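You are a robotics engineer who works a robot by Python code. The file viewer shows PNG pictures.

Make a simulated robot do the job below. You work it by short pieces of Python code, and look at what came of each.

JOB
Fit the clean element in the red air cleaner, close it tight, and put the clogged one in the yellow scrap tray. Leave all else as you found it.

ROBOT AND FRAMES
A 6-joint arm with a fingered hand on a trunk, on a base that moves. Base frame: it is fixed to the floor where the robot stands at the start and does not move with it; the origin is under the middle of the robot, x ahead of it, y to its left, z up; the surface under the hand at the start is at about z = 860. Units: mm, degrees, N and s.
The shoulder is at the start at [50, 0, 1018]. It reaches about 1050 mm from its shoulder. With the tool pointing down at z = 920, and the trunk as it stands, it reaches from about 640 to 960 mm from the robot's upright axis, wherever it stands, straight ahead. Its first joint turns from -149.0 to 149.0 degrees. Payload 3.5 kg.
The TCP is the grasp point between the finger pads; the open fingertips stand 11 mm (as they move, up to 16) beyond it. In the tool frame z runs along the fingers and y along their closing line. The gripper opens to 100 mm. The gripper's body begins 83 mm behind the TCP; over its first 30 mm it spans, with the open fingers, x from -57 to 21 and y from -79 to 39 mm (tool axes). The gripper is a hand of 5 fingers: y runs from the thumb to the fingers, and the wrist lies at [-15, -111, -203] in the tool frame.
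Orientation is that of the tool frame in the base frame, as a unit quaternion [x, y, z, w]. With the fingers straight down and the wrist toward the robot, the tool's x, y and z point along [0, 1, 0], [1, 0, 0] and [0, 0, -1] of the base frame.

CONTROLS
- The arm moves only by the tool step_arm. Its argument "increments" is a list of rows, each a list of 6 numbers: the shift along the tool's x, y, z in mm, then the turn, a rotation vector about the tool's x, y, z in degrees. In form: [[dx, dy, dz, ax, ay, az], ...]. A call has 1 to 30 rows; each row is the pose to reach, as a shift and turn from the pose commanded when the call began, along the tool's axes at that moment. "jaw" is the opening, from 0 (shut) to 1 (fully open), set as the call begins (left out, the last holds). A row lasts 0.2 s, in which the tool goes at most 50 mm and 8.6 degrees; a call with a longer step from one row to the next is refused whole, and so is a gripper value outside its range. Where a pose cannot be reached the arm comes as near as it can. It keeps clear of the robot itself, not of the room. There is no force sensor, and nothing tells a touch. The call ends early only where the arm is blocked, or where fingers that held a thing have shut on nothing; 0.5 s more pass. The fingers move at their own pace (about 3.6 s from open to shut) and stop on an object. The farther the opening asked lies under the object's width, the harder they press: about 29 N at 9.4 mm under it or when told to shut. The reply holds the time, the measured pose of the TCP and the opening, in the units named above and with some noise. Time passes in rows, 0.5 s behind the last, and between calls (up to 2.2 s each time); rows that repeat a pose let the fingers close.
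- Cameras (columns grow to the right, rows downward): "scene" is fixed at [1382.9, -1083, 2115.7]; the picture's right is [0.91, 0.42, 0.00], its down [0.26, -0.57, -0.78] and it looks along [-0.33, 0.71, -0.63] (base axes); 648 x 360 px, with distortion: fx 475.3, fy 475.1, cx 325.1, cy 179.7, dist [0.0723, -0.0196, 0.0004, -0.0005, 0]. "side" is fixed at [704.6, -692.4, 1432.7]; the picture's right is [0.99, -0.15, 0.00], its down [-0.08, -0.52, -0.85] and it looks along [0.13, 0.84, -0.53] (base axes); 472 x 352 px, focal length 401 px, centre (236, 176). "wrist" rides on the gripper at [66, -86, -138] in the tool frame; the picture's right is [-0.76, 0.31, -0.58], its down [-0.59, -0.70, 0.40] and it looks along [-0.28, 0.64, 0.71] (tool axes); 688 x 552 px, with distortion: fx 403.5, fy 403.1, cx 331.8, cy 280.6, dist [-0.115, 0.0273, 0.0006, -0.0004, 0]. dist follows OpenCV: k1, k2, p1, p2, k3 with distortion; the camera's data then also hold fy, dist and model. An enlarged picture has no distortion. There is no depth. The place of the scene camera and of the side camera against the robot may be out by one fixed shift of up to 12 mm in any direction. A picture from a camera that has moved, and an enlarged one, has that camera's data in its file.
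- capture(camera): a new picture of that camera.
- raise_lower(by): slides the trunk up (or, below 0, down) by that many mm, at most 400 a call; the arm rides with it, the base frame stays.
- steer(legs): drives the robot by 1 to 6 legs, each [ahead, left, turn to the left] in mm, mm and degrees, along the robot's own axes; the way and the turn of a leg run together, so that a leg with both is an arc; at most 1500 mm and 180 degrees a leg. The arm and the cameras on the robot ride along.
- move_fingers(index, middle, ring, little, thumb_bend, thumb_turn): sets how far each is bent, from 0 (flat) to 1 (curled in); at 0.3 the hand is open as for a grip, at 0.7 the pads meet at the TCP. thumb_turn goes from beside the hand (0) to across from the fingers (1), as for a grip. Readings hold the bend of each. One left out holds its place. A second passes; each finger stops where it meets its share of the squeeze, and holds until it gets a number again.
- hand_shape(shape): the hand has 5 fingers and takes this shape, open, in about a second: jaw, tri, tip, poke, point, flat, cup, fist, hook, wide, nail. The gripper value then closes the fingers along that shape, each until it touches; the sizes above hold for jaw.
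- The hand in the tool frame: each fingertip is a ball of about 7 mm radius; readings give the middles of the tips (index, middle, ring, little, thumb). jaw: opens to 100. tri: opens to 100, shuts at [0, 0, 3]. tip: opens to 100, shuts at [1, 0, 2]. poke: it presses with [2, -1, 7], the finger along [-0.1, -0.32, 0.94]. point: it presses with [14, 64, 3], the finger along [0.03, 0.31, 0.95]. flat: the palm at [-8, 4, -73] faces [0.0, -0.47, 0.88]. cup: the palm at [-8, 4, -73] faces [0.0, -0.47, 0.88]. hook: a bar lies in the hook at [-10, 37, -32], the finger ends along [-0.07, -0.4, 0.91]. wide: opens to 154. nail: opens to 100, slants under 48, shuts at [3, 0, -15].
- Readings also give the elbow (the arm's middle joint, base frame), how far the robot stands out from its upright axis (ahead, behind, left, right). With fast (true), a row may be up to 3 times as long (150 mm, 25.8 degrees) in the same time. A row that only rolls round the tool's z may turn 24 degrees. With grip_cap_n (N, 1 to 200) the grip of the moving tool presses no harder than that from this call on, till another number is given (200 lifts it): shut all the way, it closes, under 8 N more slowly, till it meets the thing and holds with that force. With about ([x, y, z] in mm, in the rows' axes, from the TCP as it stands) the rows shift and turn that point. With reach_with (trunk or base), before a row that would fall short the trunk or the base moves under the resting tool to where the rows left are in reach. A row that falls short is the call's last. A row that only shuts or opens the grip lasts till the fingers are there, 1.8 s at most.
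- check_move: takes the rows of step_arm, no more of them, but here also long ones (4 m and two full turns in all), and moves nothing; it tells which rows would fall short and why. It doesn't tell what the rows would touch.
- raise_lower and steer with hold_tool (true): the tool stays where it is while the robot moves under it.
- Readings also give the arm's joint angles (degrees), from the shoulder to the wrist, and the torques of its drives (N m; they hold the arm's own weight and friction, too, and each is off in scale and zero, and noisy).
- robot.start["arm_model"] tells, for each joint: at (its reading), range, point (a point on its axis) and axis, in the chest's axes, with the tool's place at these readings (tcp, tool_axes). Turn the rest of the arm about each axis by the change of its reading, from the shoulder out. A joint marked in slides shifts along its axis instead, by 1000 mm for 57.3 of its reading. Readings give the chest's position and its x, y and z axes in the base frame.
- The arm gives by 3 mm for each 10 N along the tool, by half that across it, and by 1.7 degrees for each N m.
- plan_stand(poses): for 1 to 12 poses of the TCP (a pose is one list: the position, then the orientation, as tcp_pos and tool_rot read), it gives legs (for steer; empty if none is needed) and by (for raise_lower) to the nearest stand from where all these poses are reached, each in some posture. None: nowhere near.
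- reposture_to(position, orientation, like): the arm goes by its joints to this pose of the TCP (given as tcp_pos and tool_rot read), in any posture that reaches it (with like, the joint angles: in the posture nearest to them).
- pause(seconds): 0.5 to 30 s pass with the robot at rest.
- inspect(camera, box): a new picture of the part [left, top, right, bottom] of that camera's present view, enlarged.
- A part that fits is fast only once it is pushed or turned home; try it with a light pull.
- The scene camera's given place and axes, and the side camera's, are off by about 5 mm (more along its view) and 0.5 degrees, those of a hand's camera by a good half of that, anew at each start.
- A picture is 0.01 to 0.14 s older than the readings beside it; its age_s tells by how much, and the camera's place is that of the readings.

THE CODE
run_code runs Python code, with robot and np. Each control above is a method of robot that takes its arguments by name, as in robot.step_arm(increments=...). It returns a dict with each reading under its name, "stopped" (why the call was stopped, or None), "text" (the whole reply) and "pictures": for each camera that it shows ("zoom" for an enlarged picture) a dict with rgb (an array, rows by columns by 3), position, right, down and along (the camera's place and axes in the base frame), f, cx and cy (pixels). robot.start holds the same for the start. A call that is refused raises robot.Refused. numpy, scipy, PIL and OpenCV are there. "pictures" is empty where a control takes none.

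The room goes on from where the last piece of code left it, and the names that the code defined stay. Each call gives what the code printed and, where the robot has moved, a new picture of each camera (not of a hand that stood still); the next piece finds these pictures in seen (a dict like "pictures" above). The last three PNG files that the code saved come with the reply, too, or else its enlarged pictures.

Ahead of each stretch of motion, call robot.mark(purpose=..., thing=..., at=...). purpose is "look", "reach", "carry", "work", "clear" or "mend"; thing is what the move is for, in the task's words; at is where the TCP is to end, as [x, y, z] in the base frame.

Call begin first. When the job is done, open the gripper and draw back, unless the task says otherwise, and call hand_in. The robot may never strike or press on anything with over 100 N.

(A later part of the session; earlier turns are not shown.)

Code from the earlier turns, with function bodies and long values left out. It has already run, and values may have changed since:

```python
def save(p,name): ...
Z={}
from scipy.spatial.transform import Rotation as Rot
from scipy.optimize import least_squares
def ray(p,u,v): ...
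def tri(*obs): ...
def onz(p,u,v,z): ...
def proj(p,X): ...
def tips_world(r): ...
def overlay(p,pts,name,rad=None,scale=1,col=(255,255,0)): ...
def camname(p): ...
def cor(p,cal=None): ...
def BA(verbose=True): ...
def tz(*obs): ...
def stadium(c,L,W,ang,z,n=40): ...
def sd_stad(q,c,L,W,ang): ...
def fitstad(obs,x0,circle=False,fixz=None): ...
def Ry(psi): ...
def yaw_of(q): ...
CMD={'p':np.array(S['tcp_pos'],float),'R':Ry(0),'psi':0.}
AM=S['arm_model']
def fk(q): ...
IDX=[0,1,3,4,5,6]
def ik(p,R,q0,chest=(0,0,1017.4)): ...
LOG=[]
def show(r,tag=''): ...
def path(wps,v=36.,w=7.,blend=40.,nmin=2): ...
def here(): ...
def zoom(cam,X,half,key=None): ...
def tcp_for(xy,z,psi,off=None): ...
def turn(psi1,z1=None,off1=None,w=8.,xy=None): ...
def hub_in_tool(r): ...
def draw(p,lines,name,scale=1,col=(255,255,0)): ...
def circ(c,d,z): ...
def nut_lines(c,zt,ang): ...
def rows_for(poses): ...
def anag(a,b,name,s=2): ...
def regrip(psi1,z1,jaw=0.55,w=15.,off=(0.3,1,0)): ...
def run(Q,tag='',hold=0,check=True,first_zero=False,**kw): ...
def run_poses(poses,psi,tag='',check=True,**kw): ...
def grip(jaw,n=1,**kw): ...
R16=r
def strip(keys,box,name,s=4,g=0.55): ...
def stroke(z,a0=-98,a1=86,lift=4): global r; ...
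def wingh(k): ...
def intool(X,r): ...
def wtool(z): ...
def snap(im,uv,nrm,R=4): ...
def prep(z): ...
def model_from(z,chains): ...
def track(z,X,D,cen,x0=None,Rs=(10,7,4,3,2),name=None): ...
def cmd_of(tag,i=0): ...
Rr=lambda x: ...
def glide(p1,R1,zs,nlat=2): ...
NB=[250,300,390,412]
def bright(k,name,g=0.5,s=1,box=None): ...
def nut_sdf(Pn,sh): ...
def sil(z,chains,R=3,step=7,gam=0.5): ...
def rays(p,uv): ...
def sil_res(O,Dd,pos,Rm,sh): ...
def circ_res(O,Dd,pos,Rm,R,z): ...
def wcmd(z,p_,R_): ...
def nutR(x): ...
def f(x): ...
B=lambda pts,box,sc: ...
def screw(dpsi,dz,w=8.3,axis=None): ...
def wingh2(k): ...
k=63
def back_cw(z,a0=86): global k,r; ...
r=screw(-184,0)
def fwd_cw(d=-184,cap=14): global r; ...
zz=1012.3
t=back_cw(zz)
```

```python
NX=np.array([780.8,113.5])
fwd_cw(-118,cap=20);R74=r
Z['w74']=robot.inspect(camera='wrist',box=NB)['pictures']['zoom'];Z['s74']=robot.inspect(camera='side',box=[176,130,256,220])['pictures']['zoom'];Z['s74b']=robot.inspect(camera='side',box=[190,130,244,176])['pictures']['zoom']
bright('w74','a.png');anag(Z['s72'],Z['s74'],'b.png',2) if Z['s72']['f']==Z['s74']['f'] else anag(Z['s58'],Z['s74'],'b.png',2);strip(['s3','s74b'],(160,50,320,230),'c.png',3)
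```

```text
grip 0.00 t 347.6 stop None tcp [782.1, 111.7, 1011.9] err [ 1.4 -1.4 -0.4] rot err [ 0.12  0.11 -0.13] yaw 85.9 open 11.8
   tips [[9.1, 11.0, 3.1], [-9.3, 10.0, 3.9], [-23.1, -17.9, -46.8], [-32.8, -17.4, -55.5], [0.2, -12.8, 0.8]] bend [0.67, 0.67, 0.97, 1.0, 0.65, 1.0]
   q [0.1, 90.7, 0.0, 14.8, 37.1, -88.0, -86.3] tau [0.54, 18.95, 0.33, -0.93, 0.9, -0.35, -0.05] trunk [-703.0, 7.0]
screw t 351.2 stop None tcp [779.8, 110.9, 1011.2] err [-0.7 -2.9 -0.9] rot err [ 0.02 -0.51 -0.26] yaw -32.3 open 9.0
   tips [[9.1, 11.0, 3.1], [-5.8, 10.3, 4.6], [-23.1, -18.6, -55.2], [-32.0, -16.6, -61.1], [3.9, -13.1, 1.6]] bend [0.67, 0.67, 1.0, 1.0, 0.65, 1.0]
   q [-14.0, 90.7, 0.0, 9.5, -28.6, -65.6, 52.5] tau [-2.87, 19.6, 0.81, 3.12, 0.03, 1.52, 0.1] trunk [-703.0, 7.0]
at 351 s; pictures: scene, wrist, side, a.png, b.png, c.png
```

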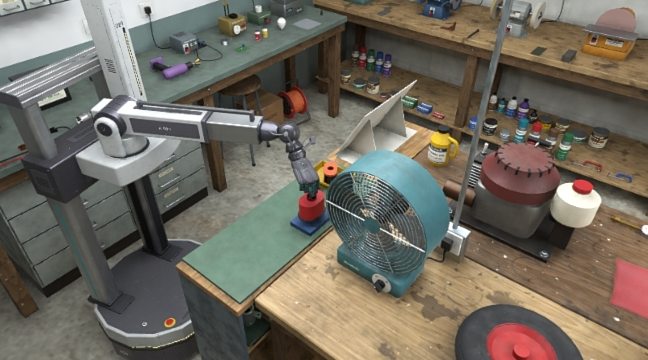

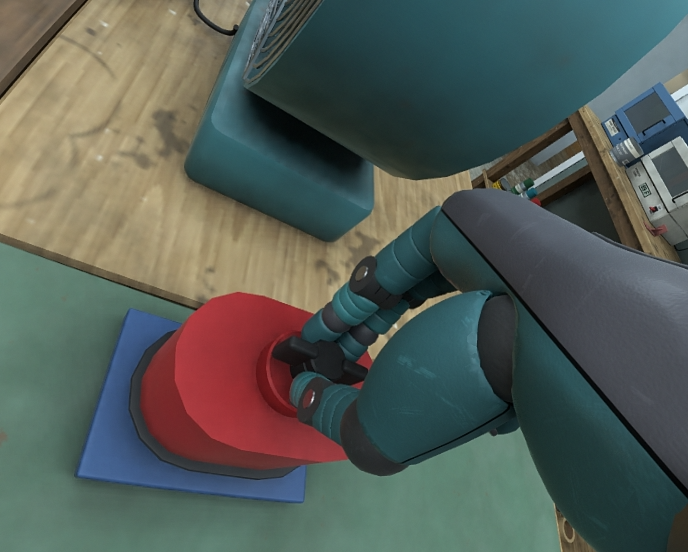

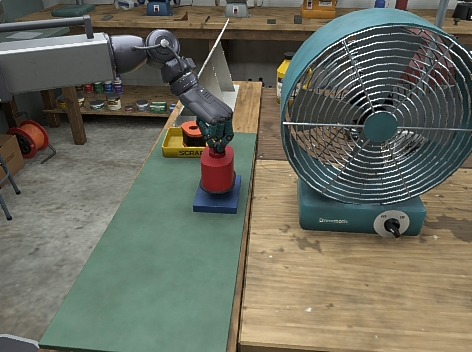

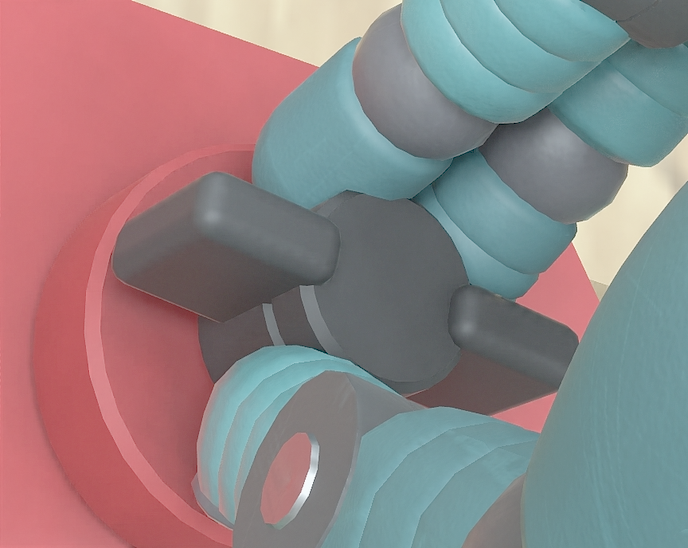

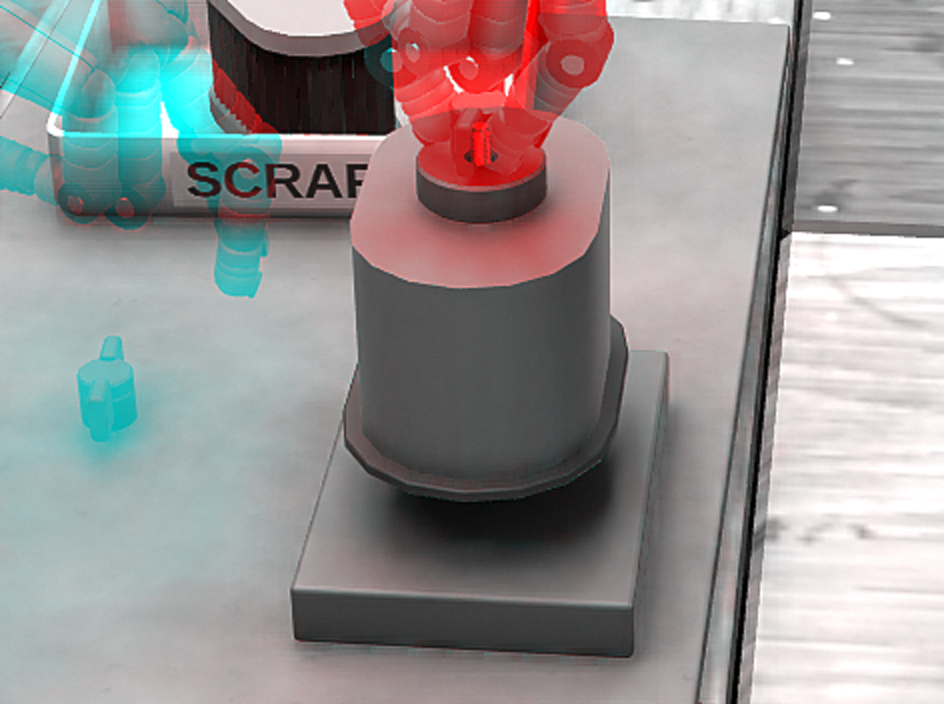

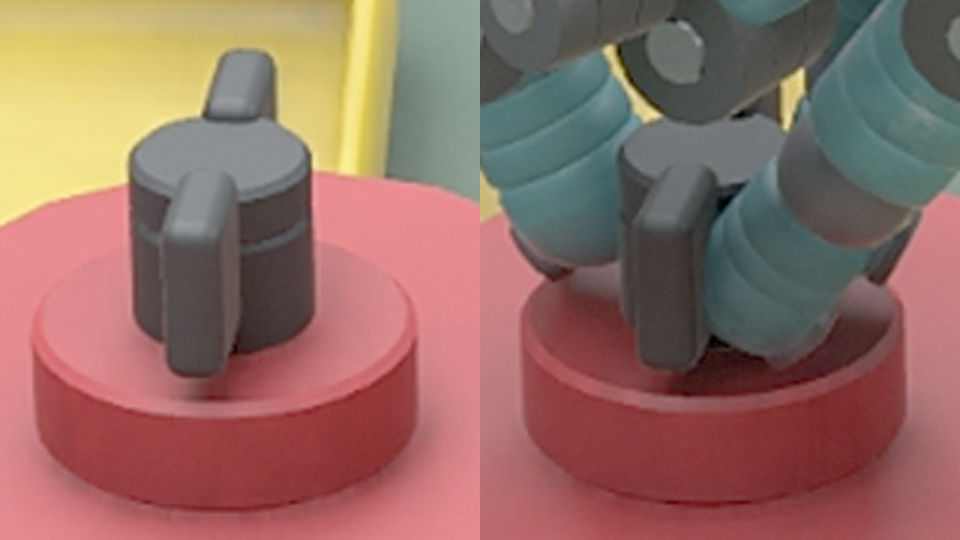

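```python
def tighten(dpsi,shift=(0,0,0),n=5,**kw):
    A_=np.r_[NX,0];out=[]
    for t in np.linspace(0,1,n+1)[1:]:
        Rz=Rot.from_euler('z',dpsi*t,degrees=True);out.append((A_+Rz.apply(CMD['p']+np.array(shift)*t-A_),Rz*CMD['R']))
    return run_poses(out,CMD['psi']+dpsi,'tighten',**kw)
def look(k):
    Z['w%d'%k]=robot.inspect(camera='wrist',box=NB)['pictures']['zoom'];Z['s%d'%k]=robot.inspect(camera='side',box=[176,130,256,220])['pictures']['zoom'];Z['s%db'%k]=robot.inspect(camera='side',box=[190,130,244,176])['pictures']['zoom']
    bright('w%d'%k,'a.png');anag(Z['s58'],Z['s%d'%k],'b.png',2);strip(['s%db'%(k-1),'s%db'%k],(160,50,320,230),'c.png',3)
r=tighten(-24,(-0.3,-1.0,0));R75=r;look(75)
```

```text
tighten t 352.7 stop None tcp [779.1, 111.4, 1011.6] err [-0.9 -1.7 -0.5] rot err [ 0.    0.   -0.03] yaw -56.0 open 9.8
   tips [[9.9, 11.6, 2.7], [-9.7, 8.8, 3.2], [-23.1, -18.6, -55.2], [-32.0, -16.6, -61.1], [3.9, -13.1, 1.6]] bend [0.68, 0.69, 1.0, 1.0, 0.65, 1.0]
   q [-16.6, 90.7, 0.0, 11.7, -35.6, -80.3, 75.6] tau [2.28, 18.12, 0.54, -0.7, -1.21, 0.09, -0.19] trunk [-703.0, 7.0]
at 353 s; pictures: scene, wrist, side, a.png, b.png, c.png
```

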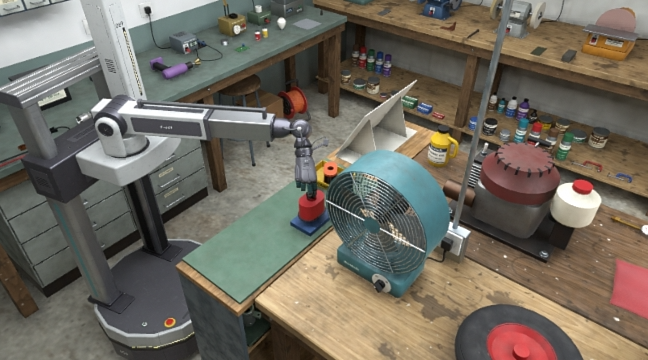

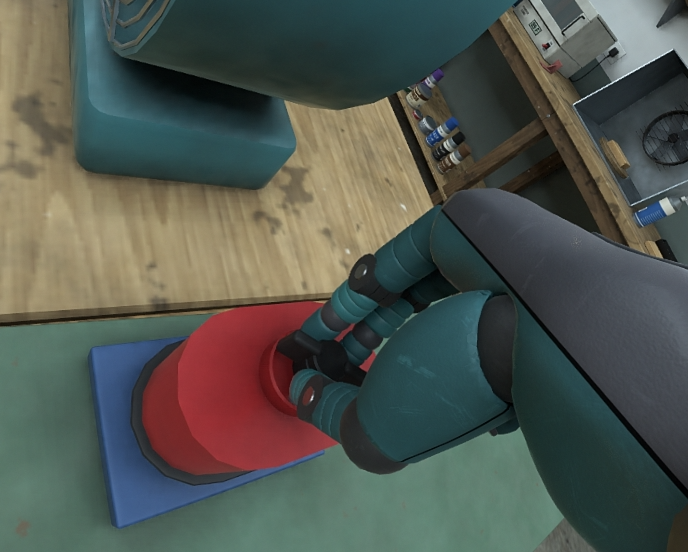

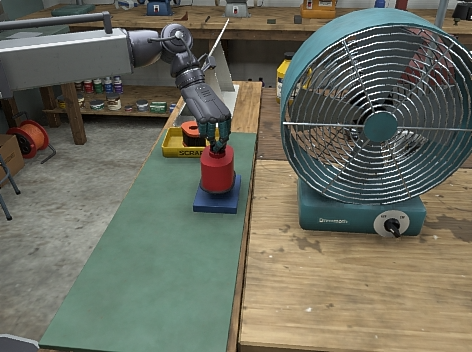

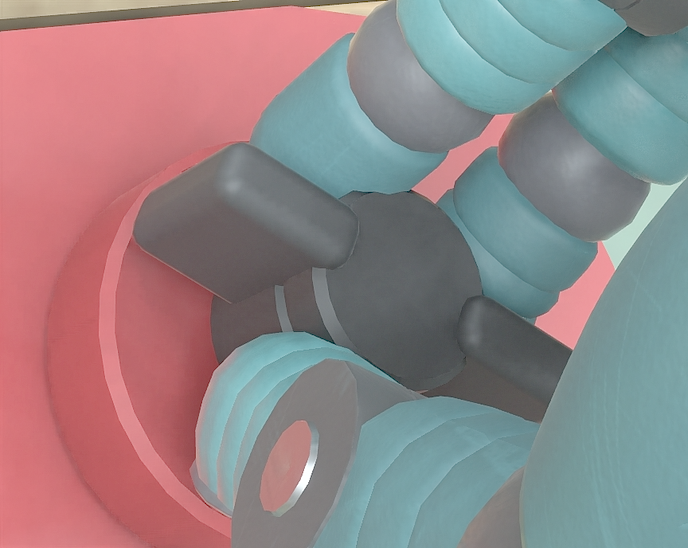

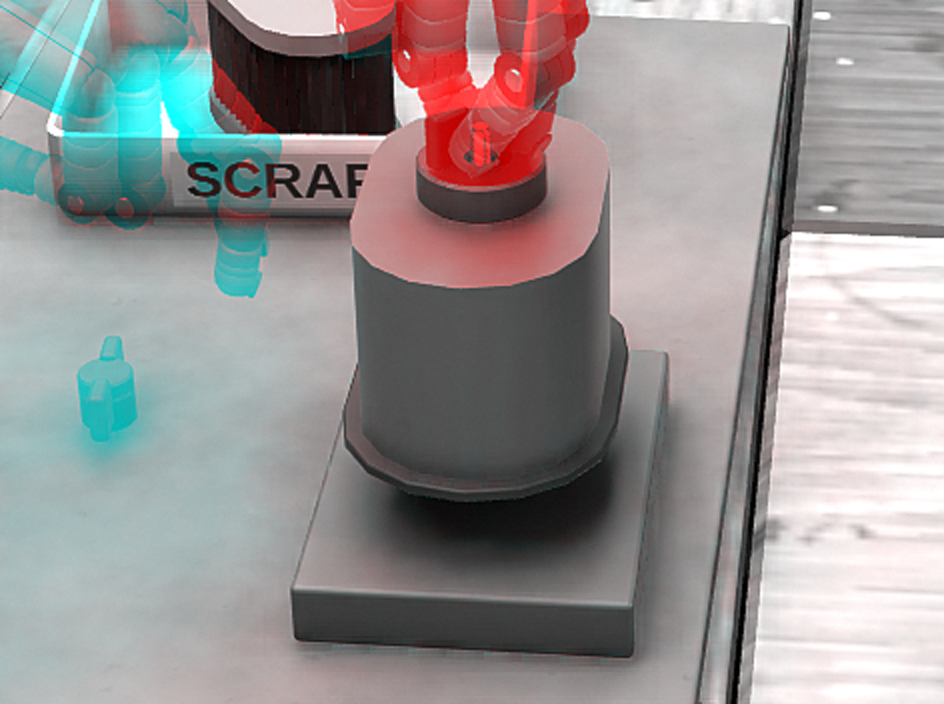

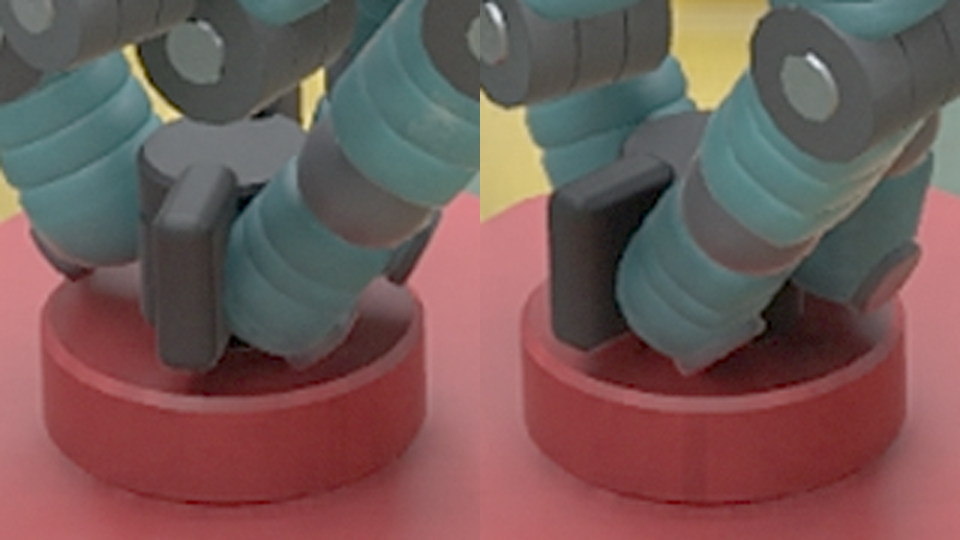

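```python
r=tighten(-40,(0.2,0.6,0),n=7);R76=r;look(76)
```

```text
tighten t 354.6 stop None tcp [780.8, 113.5, 1012.7] err [ 0.3 -0.6  0.6] rot err [-0.11  0.01 -0.07] yaw -96.1 open 11.2
   tips [[8.8, 11.0, 2.7], [-8.3, 10.2, 4.3], [-23.1, -18.6, -55.2], [-31.8, -17.4, -64.2], [-1.3, -13.3, 2.1]] bend [0.69, 0.67, 1.0, 1.0, 0.65, 1.0]
   q [-17.1, 90.7, 0.0, 16.2, -34.6, -104.3, 108.4] tau [1.41, 19.66, 0.08, -2.51, -0.97, -0.83, -0.12] trunk [-703.0, 7.0]
at 355 s; pictures: scene, wrist, side, a.png, b.png, c.png
```

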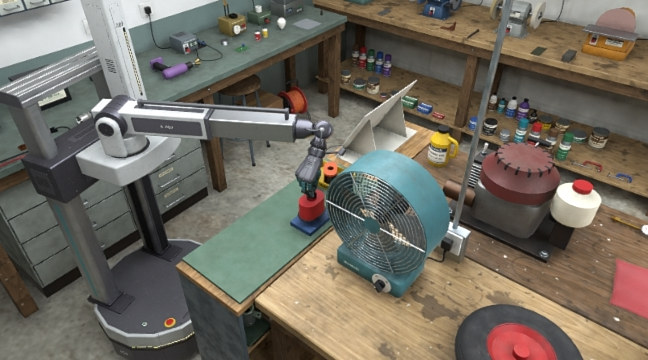

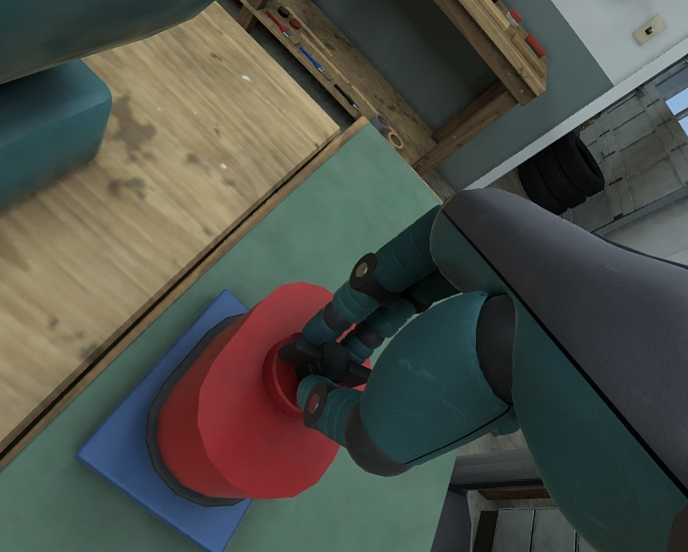

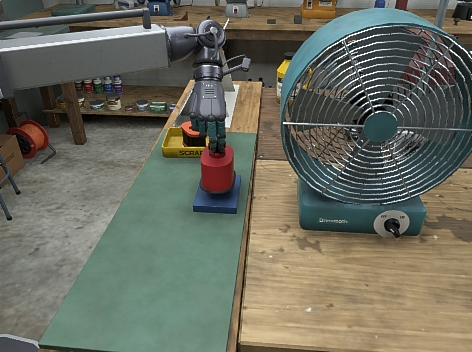

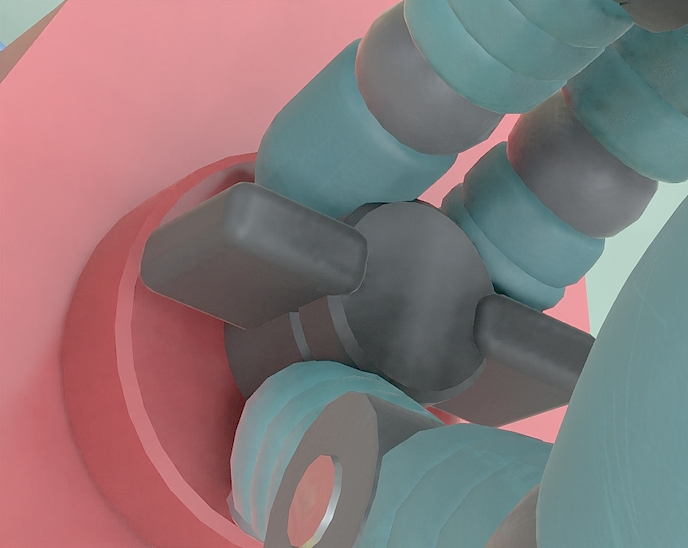

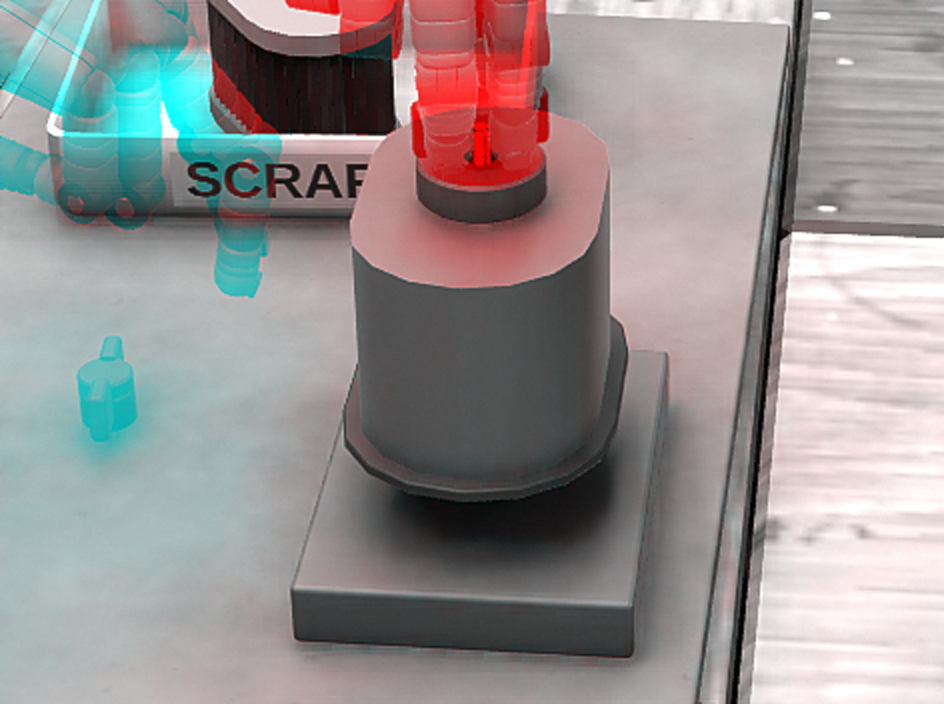

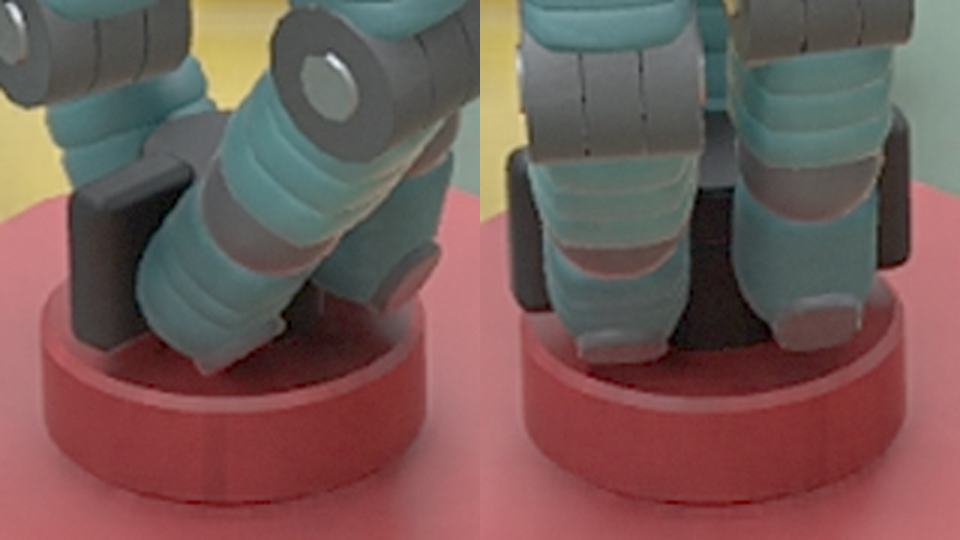

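```python
r=tighten(-20,(0,0,0),n=5,grip_cap_n=26);R77=r;look(77)
def wrench(rr,base):
    q=rr['joint angles'];p_,R_,pts=fk(q);J=[]
    for i in IDX:
        pt,ax=pts[i]
        J.append(np.r_[ax,0,0,0] if AM['slides'][i] else np.r_[np.cross(ax,(p_-pt)/1000),ax])
    return np.linalg.solve(np.array(J),(np.array(rr['joint torques'])-base)[IDX])
print(wrench(R77,np.array(R16['joint torques'])*[0.45,1,1,1,1,1,1]))
print(wrench(R76,np.array([0.8,19.1,0,0.2,-0.68,-0.18,-0.14])))
```

```text
tighten t 356.1 stop None tcp [781.3, 113.9, 1012.8] err [ 0.6 -0.3  0.7] rot err [ 0.3   0.28 -0.02] yaw -116.0 open 3.3
   tips [[10.1, 9.6, 3.3], [-11.3, 9.0, 4.4], [-23.1, -18.6, -55.2], [-31.8, -17.4, -64.2], [1.8, -12.1, 2.8]] bend [0.68, 0.68, 1.0, 1.0, 0.66, 1.0]
   q [-15.9, 90.6, 0.0, 18.2, -29.3, -114.4, 125.1] tau [0.26, 19.85, 0.4, -2.43, -0.38, -1.2, -0.13] trunk [-703.0, 7.0]
[-2.44  0.79  0.87 -0.01  0.1  -0.22]
[-2.5  -1.16  1.44 -0.04 -0.05 -0.05]
at 356 s; pictures: scene, wrist, side, a.png, b.png, c.png
```

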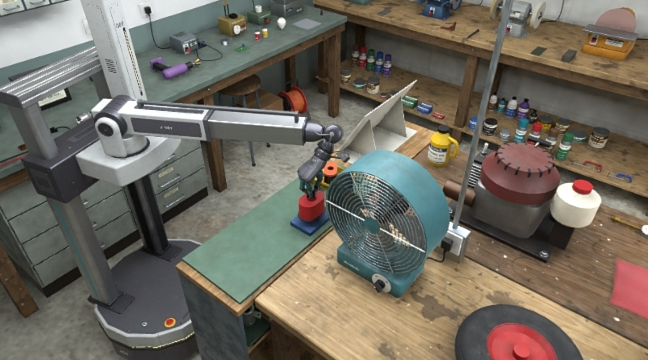

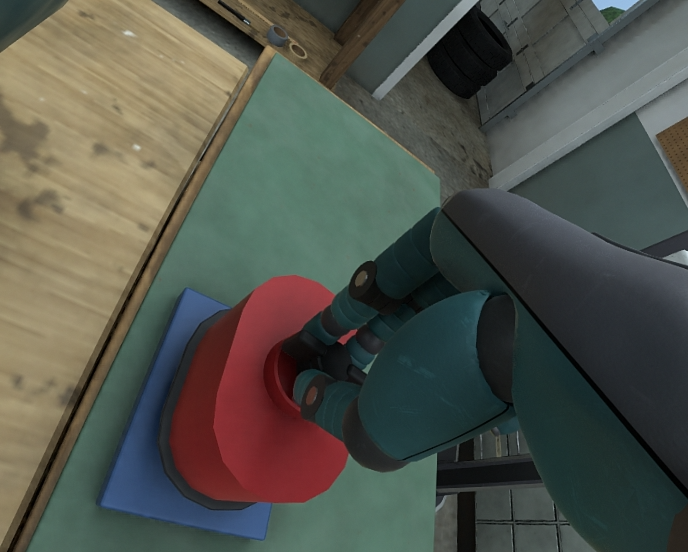

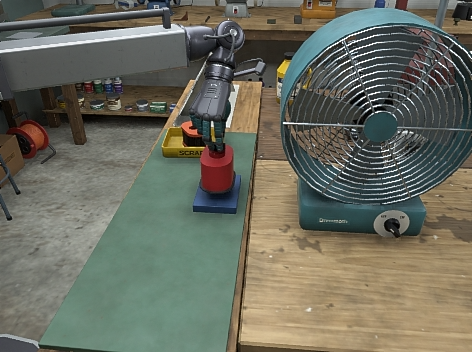

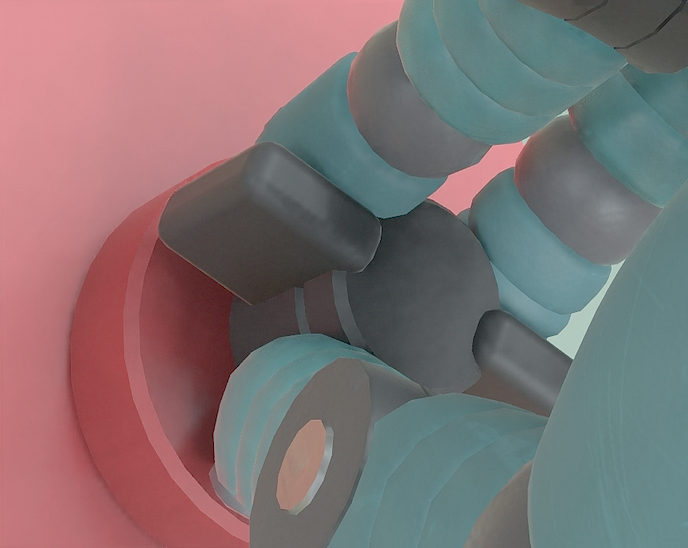

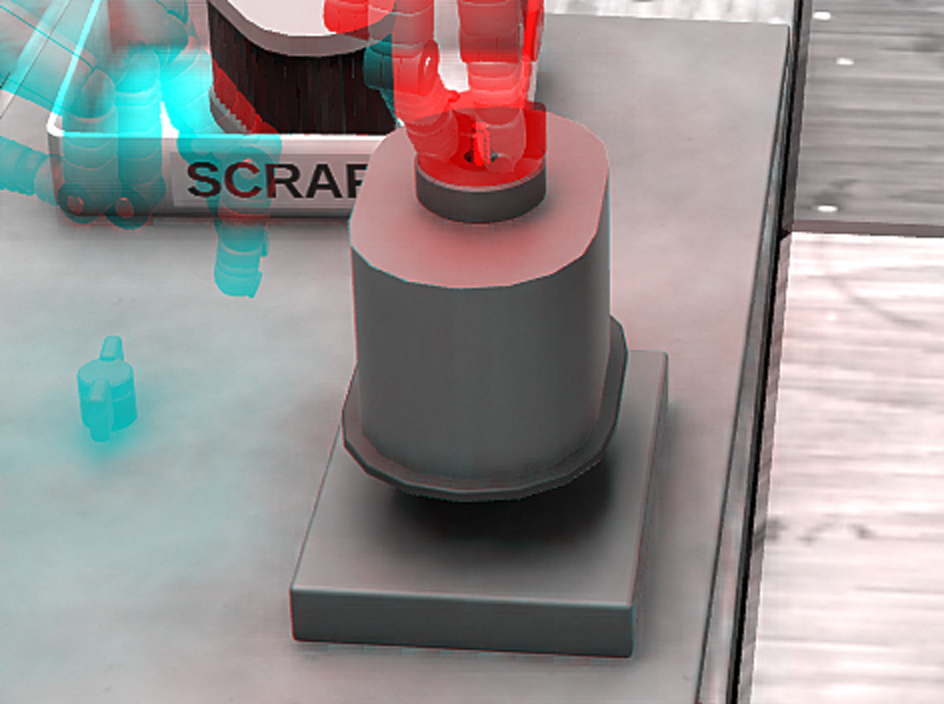

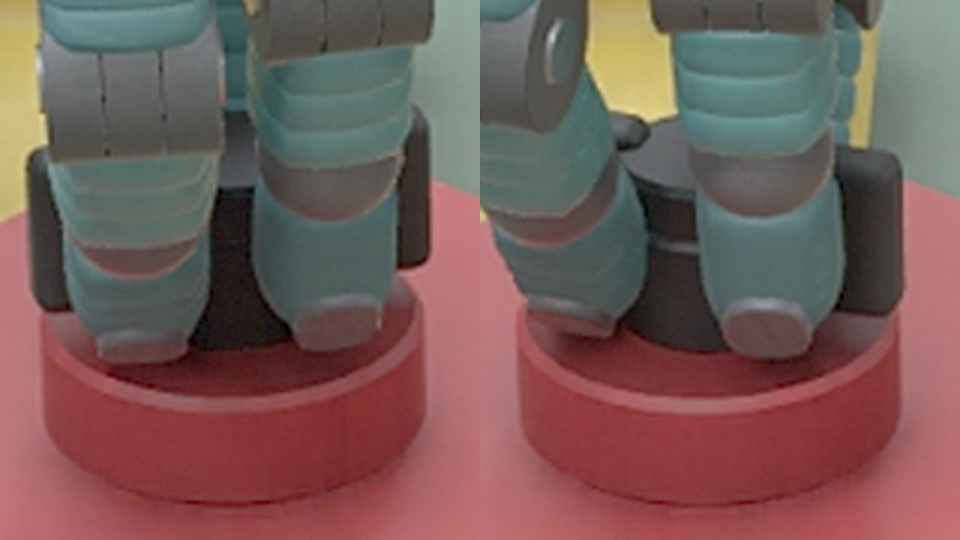

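```python
NX=np.array([780.4,113.5])
robot.mark(purpose='reach',thing='wing nut of the red air cleaner',at=[781,113,1012])
r=regrip(54,1012.2,off=(0.2,0.4,0));R78=r
look(78);strip(['s3','s78b'],(160,50,320,230),'c.png',3)
Z['c78']=robot.inspect(camera='scene',box=[290,182,332,212])['pictures']['zoom'];strip(['c3','c78'],(250,70,410,240),'b.png',3)
```

```text
back t 360.9 stop None tcp [780.2, 112.4, 1011.5] err [-0.1 -0.7 -0.7] rot err [ 0.18 -0.18  0.11] yaw 54.1 open 54.6
   tips [[9.6, 35.2, 3.8], [-9.8, 35.9, 5.1], [-23.4, -17.3, -40.8], [-32.6, -15.9, -49.3], [0.2, -34.8, 3.2]] bend [0.48, 0.48, 0.94, 0.96, 0.48, 1.0]
   q [-1.0, 90.8, 0.0, 11.3, 31.1, -69.3, -58.7] tau [0.82, 16.63, 1.14, 0.01, 0.73, 0.4, -0.1] trunk [-703.0, 7.0]
at 361 s; pictures: scene, wrist, side, a.png, c.png, b.png
```

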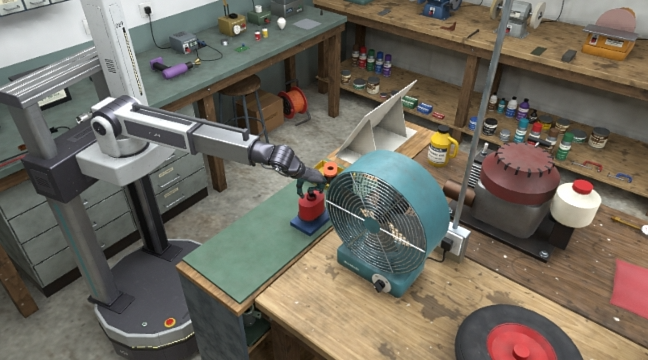

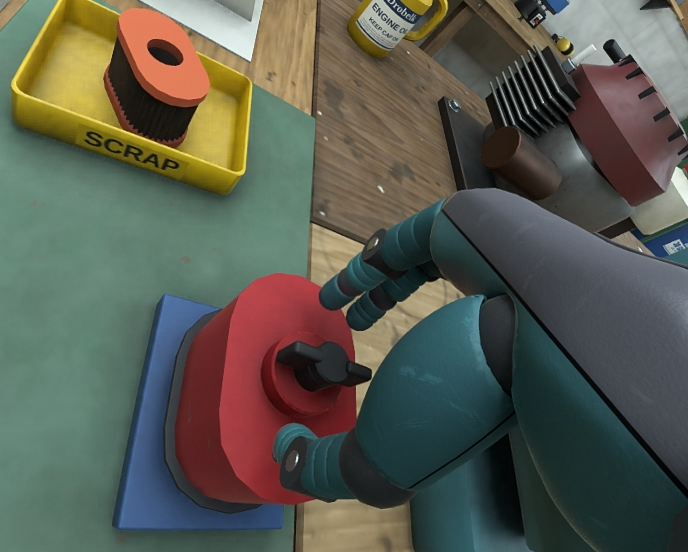

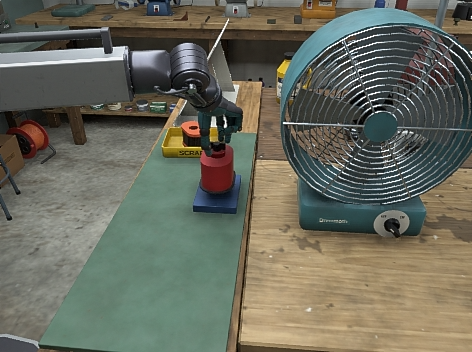

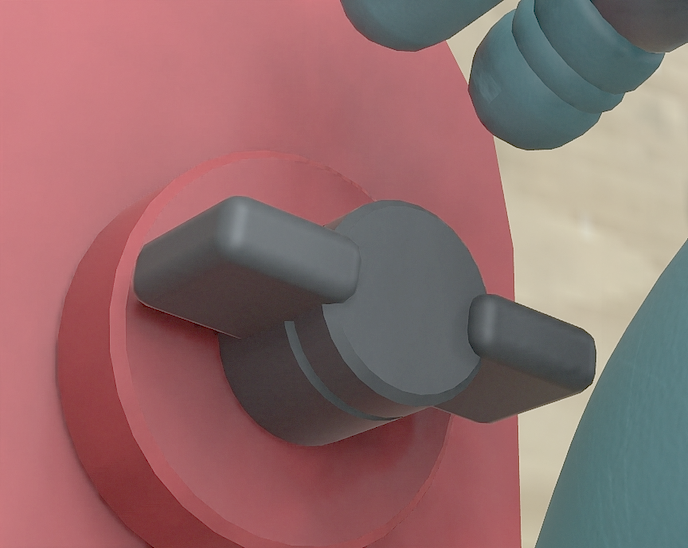

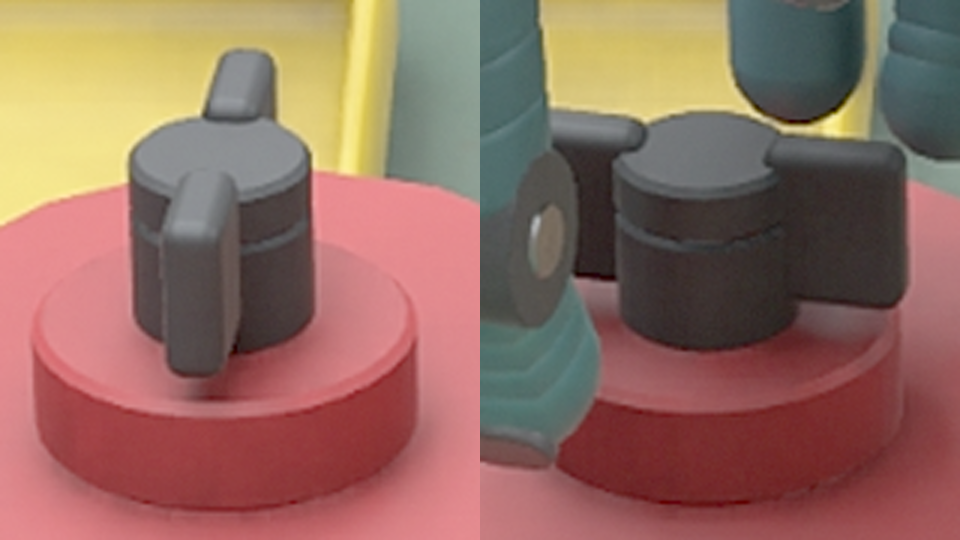

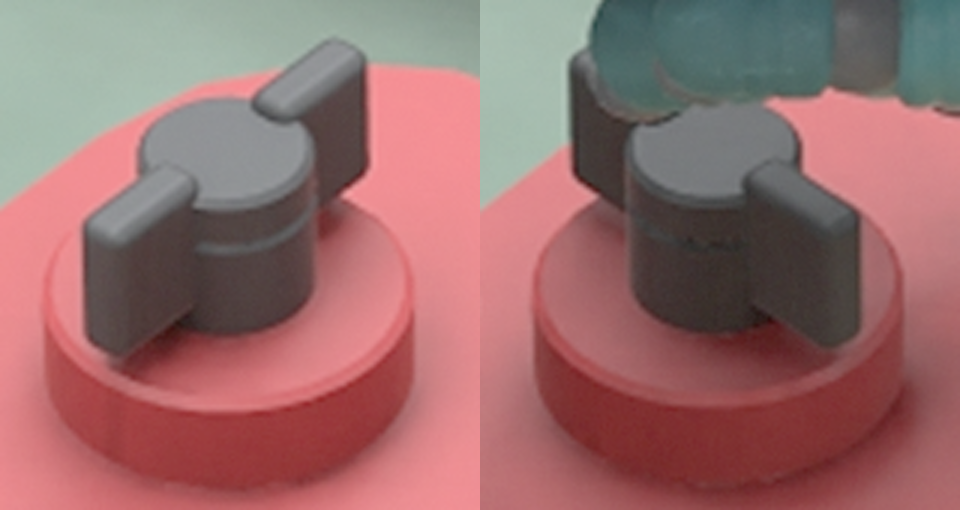

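```python
def edge_shift(k0,k1,chains,R=3):
    u0=sil(Z[k0],chains,R=2,step=1.5,gam=1.)
    im0=prep(Z[k0]);im1=prep(Z[k1]);res=[]
    N=[];U=[]
    for pts in chains:
        pts=np.array(pts,float)
        for a,b in zip(pts[:-1],pts[1:]):
            l=np.linalg.norm(b-a);n=np.array([-(b-a)[1],(b-a)[0]])/l;m=max(1,int(l))
            for t in (np.arange(m)+.5)/m: U.append(a+t*(b-a));N.append(n)
    U=np.array(U);N=np.array(N);q0,o0=snap(im0,U,N,2);d=np.array([2.3,-1.2])
    for it in range(3):
        q1,o1=snap(im1,q0+d,N,1.5);ok=o0&o1
        d=least_squares(lambda x:((q1-q0-x)*N).sum(1)[ok],d,loss='cauchy',f_scale=.15).x
    return d
Bs=lambda c:B(c,(160,50),3);Bc=lambda c:B(c,(250,70),3)
h=edge_shift('s3','s78b',[Bs([(132,290),(133,315),(145,333),(163,343)]),Bs([(245,348),(280,341),(305,326),(315,305)])])
b=edge_shift('s3','s78b',[Bs([(130,402),(180,412),(230,415),(290,410),(350,392),(395,362)]),Bs([(418,350),(418,410)])])
print(h,b,(h-b)[1]/(Z['s3']['f']/905*0.885))
h=edge_shift('c3','c78',[Bc([(185,328),(225,334),(260,331),(290,320)]),Bc([(312,135),(314,165)])])
b=edge_shift('c3','c78',[Bc([(130,396),(180,407),(230,411),(290,405),(350,382),(395,345)]),Bc([(414,310),(414,380)]),Bc([(46,310),(46,380)])])
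print(h,b,(h-b)[1]/(Z['c3']['f']/1735*0.77))
def ang_of(k,a,b,h=-6):
    p=wtool(Z[k]);d=onz(p,*a,h)-onz(p,*b,h);return np.degrees(np.arctan2(d[0],d[1]))
print(54+ang_of('w78',(238,197),(490,294)),-116+ang_of('w77',(268,142),(497,309)),-96+ang_of('w76',(245,182),(497,294)),-56+ang_of('w75',(241,142),(478,296)),-32+ang_of('w74',(219,172),(469,285)),86+ang_of('w72',(247,166),(491,302)),84+ang_of('w61',(247,172),(495,297)))
```

```text
[ 1.96 -1.25] [ 1.03 -1.68] 0.14147623490799033
[ 3.49 -0.81] [ 3.08 -1.5 ] 0.27356976276885064
158.7096072371733 -26.581877278803788 5.993241368606931 36.73039776126123 69.60128872543602 182.7660151057568 183.2305709588453
at 361 s; pictures: none, as the robot has not moved
```

```python
def feats(rr):
    q=rr['joint angles'];p_,R_,pts=fk(q);g=np.array([0,0,1.]);F=[];W=pts[5][0];M=R_.as_matrix()
    for i in IDX:
        pt,ax=pts[i]
        if AM['slides'][i]: F.append([1,ax[2]]);continue
        f=[1]+[np.cross(ax,M[:,j])@g for j in range(3)]
        if i==0: f=[1]
        if i==1: f+=[np.cross(ax,W-pt)@g,np.cross(ax,pts[3][1])@g]
        F.append(f)
    return F
free=[l[3] for l in LOG if l[0] in ('trunk','tri','above nut','at nut','back','nut over mat','grip 0.33','at cover','grip 0.88','at old element','grip 0.76','over clean element','at clean element','over cover','grip 0.84','over nut','nut over stud','grip 0.42')]
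FF=[feats(x) for x in free];CO=[]
for j,i in enumerate(IDX):
    A_=np.array([f[j] for f in FF]);y=np.array([x['joint torques'][i] for x in free]);c_=np.linalg.solve(A_.T@A_+1e-3*np.eye(A_.shape[1]),A_.T@y);CO.append(c_);print(i,np.std(A_@c_-y))
def wr(rr):
    base=np.zeros(7);base[IDX]=[np.dot(f,c_) for f,c_ in zip(feats(rr),CO)];return wrench(rr,base)
print('free Mz sd',np.std([wr(x)[5] for x in free]))
for l in LOG:
    if l[0].startswith(('turn','screw','tighten')): print(l[0],l[3]['t'],wr(l[3]))
```

```text
0 0.3510808311486117
1 0.3955061672698831
3 0.41150550433500627
4 0.0795035857020281
5 0.06828130998961357
6 0.05997565152474648
free Mz sd 0.09520398638443194
turn1 13.5 [1.12 0.91 3.48 0.07 0.   0.14]
turn1b 16.0 [-0.94 -1.74  4.39 -0.1   0.05 -0.03]
turn2 27.4 [-6.07  2.22  1.05  0.17  0.4   0.02]
turn3 40.8 [-0.44 -2.4   6.27  0.2   0.2   0.11]
turn 53.5 [ 1.49 -4.43  7.02  0.34  0.13  0.22]
turn 66.4 [-0.96 -1.9   7.6  -0.12  0.18  0.06]
turn 79.3 [-2.26 -1.44  7.95 -0.17 -0.27 -0.07]
turn 92.3 [-1.08 -2.23  4.67 -0.11  0.01  0.04]
turn 105.4 [-0.47 -2.19  7.63  0.21 -0.35 -0.21]
turn 118.5 [ 0.05 -1.97  4.04  0.43 -0.27 -0.14]
turn 132.2 [-1.65 -2.88  7.52  0.22 -0.36 -0.26]
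turn 145.5 [ 0.02 -0.01 -1.57 -0.04  0.02 -0.03]
screw 229.3 [-0.4  -0.88 -1.71 -0.23 -0.16  0.01]
screw 242.2 [ 2.68 -1.62  1.77 -0.36 -0.02 -0.01]
screw 255.1 [ 0.48 -2.63  1.61 -0.08  0.13 -0.02]
screw 268.5 [-0.24 -0.71  2.07  0.05  0.14 -0.04]
screw 281.8 [-0.56 -0.62  1.15  0.16 -0.18  0.15]
screw 294.7 [-2.83 -1.17  1.05 -0.09  0.14 -0.16]
screw 313.4 [-3.19 -1.25  2.67 -0.06 -0.08  0.02]
screw 326.5 [-1.65 -0.88  1.87  0.05 -0.02 -0.05]
screw 339.8 [-2.38 -0.12  2.24  0.14  0.22 -0.1 ]
screw 351.2 [ 1.63  5.47  3.07 -0.22  0.04 -0.17]
tighten 352.7 [-0.29 -2.16  1.08  0.01  0.06  0.04]
tighten 354.6 [-2.47 -1.2   1.48 -0.03 -0.02 -0.03]
tighten 356.1 [-2.81  0.46  0.87 -0.01  0.08 -0.13]
at 361 s; pictures: none, as the robot has not moved
```

```python
robot.mark(purpose='work',thing='wing nut of the red air cleaner',at=[781,113,1012])
r=grip(0,grip_cap_n=22);assert r['opening']<17 and abs(r['fingertips'][0][1]-r['fingertips'][1][1])<7
Z['w79g']=robot.inspect(camera='wrist',box=NB)['pictures']['zoom']
r=tighten(-40,n=7);R79=r;look(79);print(wr(r));bright('w79g','c.png')
```

```text
grip 0.00 t 363.6 stop None tcp [782.1, 110.9, 1011.7] err [ 1.8 -2.2 -0.5] rot err [ 0.33 -0.11 -0.  ] yaw 54.0 open 12.6
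   tips [[8.6, 12.1, 2.9], [-8.9, 10.7, 4.4], [-22.8, -17.7, -46.4], [-31.4, -16.2, -54.7], [0.8, -13.3, 2.1]] bend [0.67, 0.67, 0.97, 1.0, 0.65, 1.0]
   q [-1.0, 90.7, 0.0, 11.3, 31.2, -69.3, -58.6] tau [0.08, 18.49, 0.35, -0.17, 1.1, 0.46, -0.09] trunk [-703.0, 7.0]
tighten t 365.6 stop None tcp [781.1, 115.0, 1011.9] err [ 1.   1.8 -0.3] rot err [0.07 0.09 0.13] yaw 14.1 open 6.6
   tips [[7.8, 8.8, 2.9], [-11.3, 11.3, 3.9], [-22.8, -19.1, -55.4], [-33.3, -17.3, -62.7], [-1.7, -12.3, 2.5]] bend [0.69, 0.67, 1.0, 1.0, 0.65, 1.0]
   q [-6.4, 90.8, 0.0, 8.6, 5.9, -54.2, -9.5] tau [2.47, 19.21, 0.31, 0.16, -0.52, 1.38, -0.05] trunk [-703.0, 7.0]
[ 0.09 -1.76  3.29 -0.37 -0.13 -0.4 ]
at 366 s; pictures: scene, wrist, side, a.png, b.png, c.png
```

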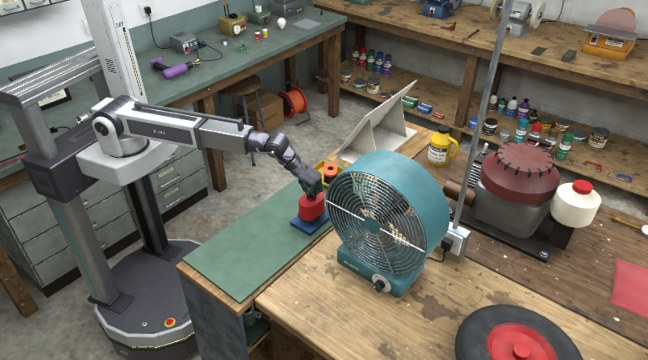

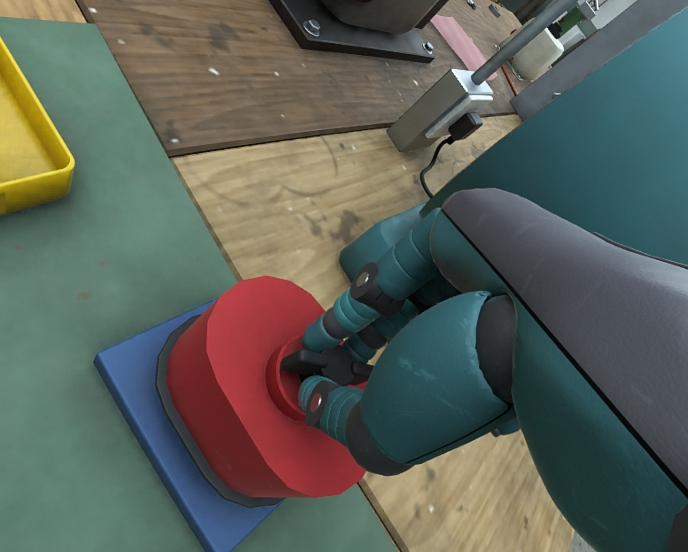

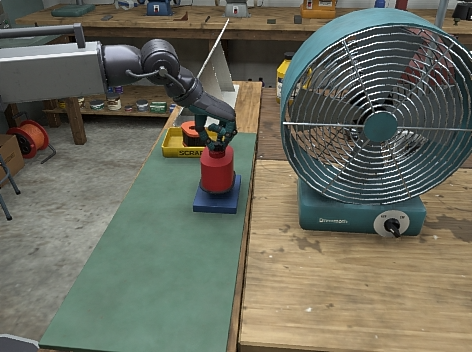

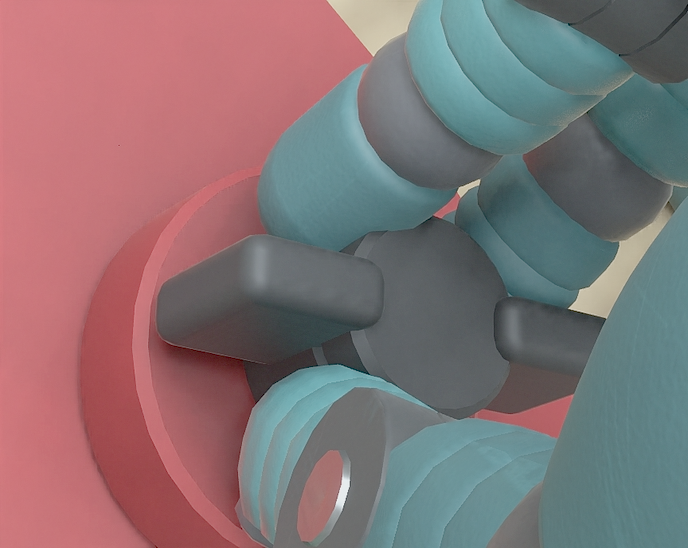

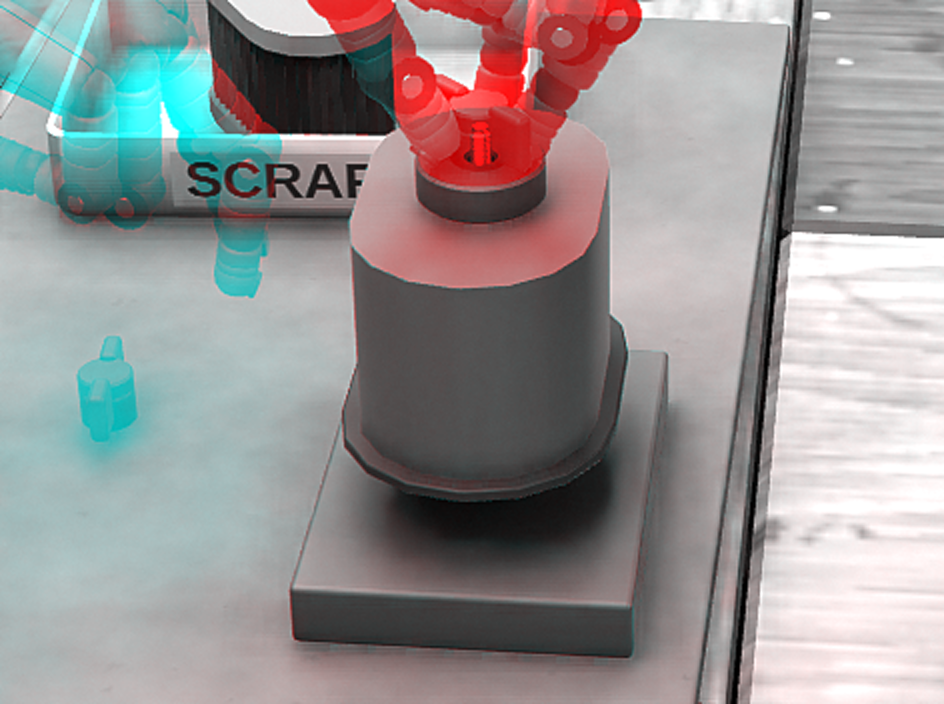

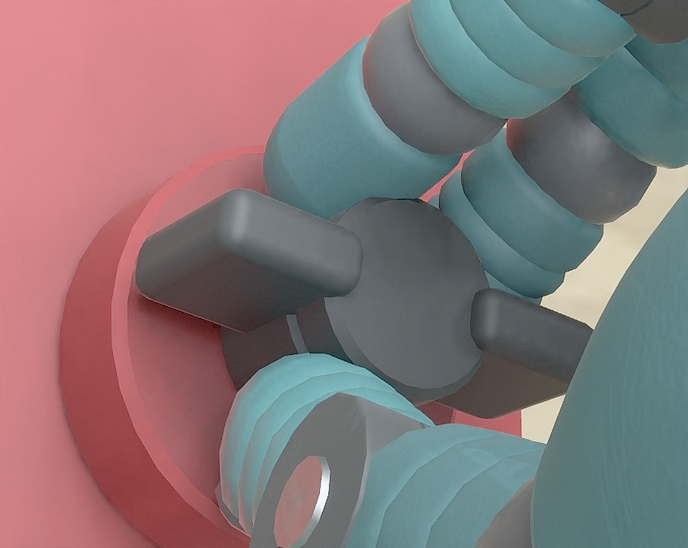

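```python
print(14+ang_of('w79',(258,235),(512,297)))
r=tighten(-16,n=4);R80=r;look(80);print(wr(r))
```

```text
125.350405365003
tighten t 366.8 stop None tcp [781.2, 115.3, 1012.0] err [ 1.2  2.  -0.2] rot err [ 0.24 -0.25  0.06] yaw -1.9 open 5.9
   tips [[8.2, 7.7, 2.8], [-10.1, 12.6, 3.7], [-22.8, -19.1, -55.4], [-33.3, -17.3, -62.7], [-1.8, -12.9, 2.0]] bend [0.69, 0.65, 1.0, 1.0, 0.65, 1.0]
   q [-9.3, 90.8, 0.0, 8.4, -8.0, -54.3, 13.8] tau [4.34, 20.01, 0.27, -1.43, -1.09, 0.95, -0.12] trunk [-703.0, 7.0]
[-0.96 -4.84  5.2  -0.    0.1  -0.13]
at 367 s; pictures: scene, wrist, side, a.png, b.png, c.png
```

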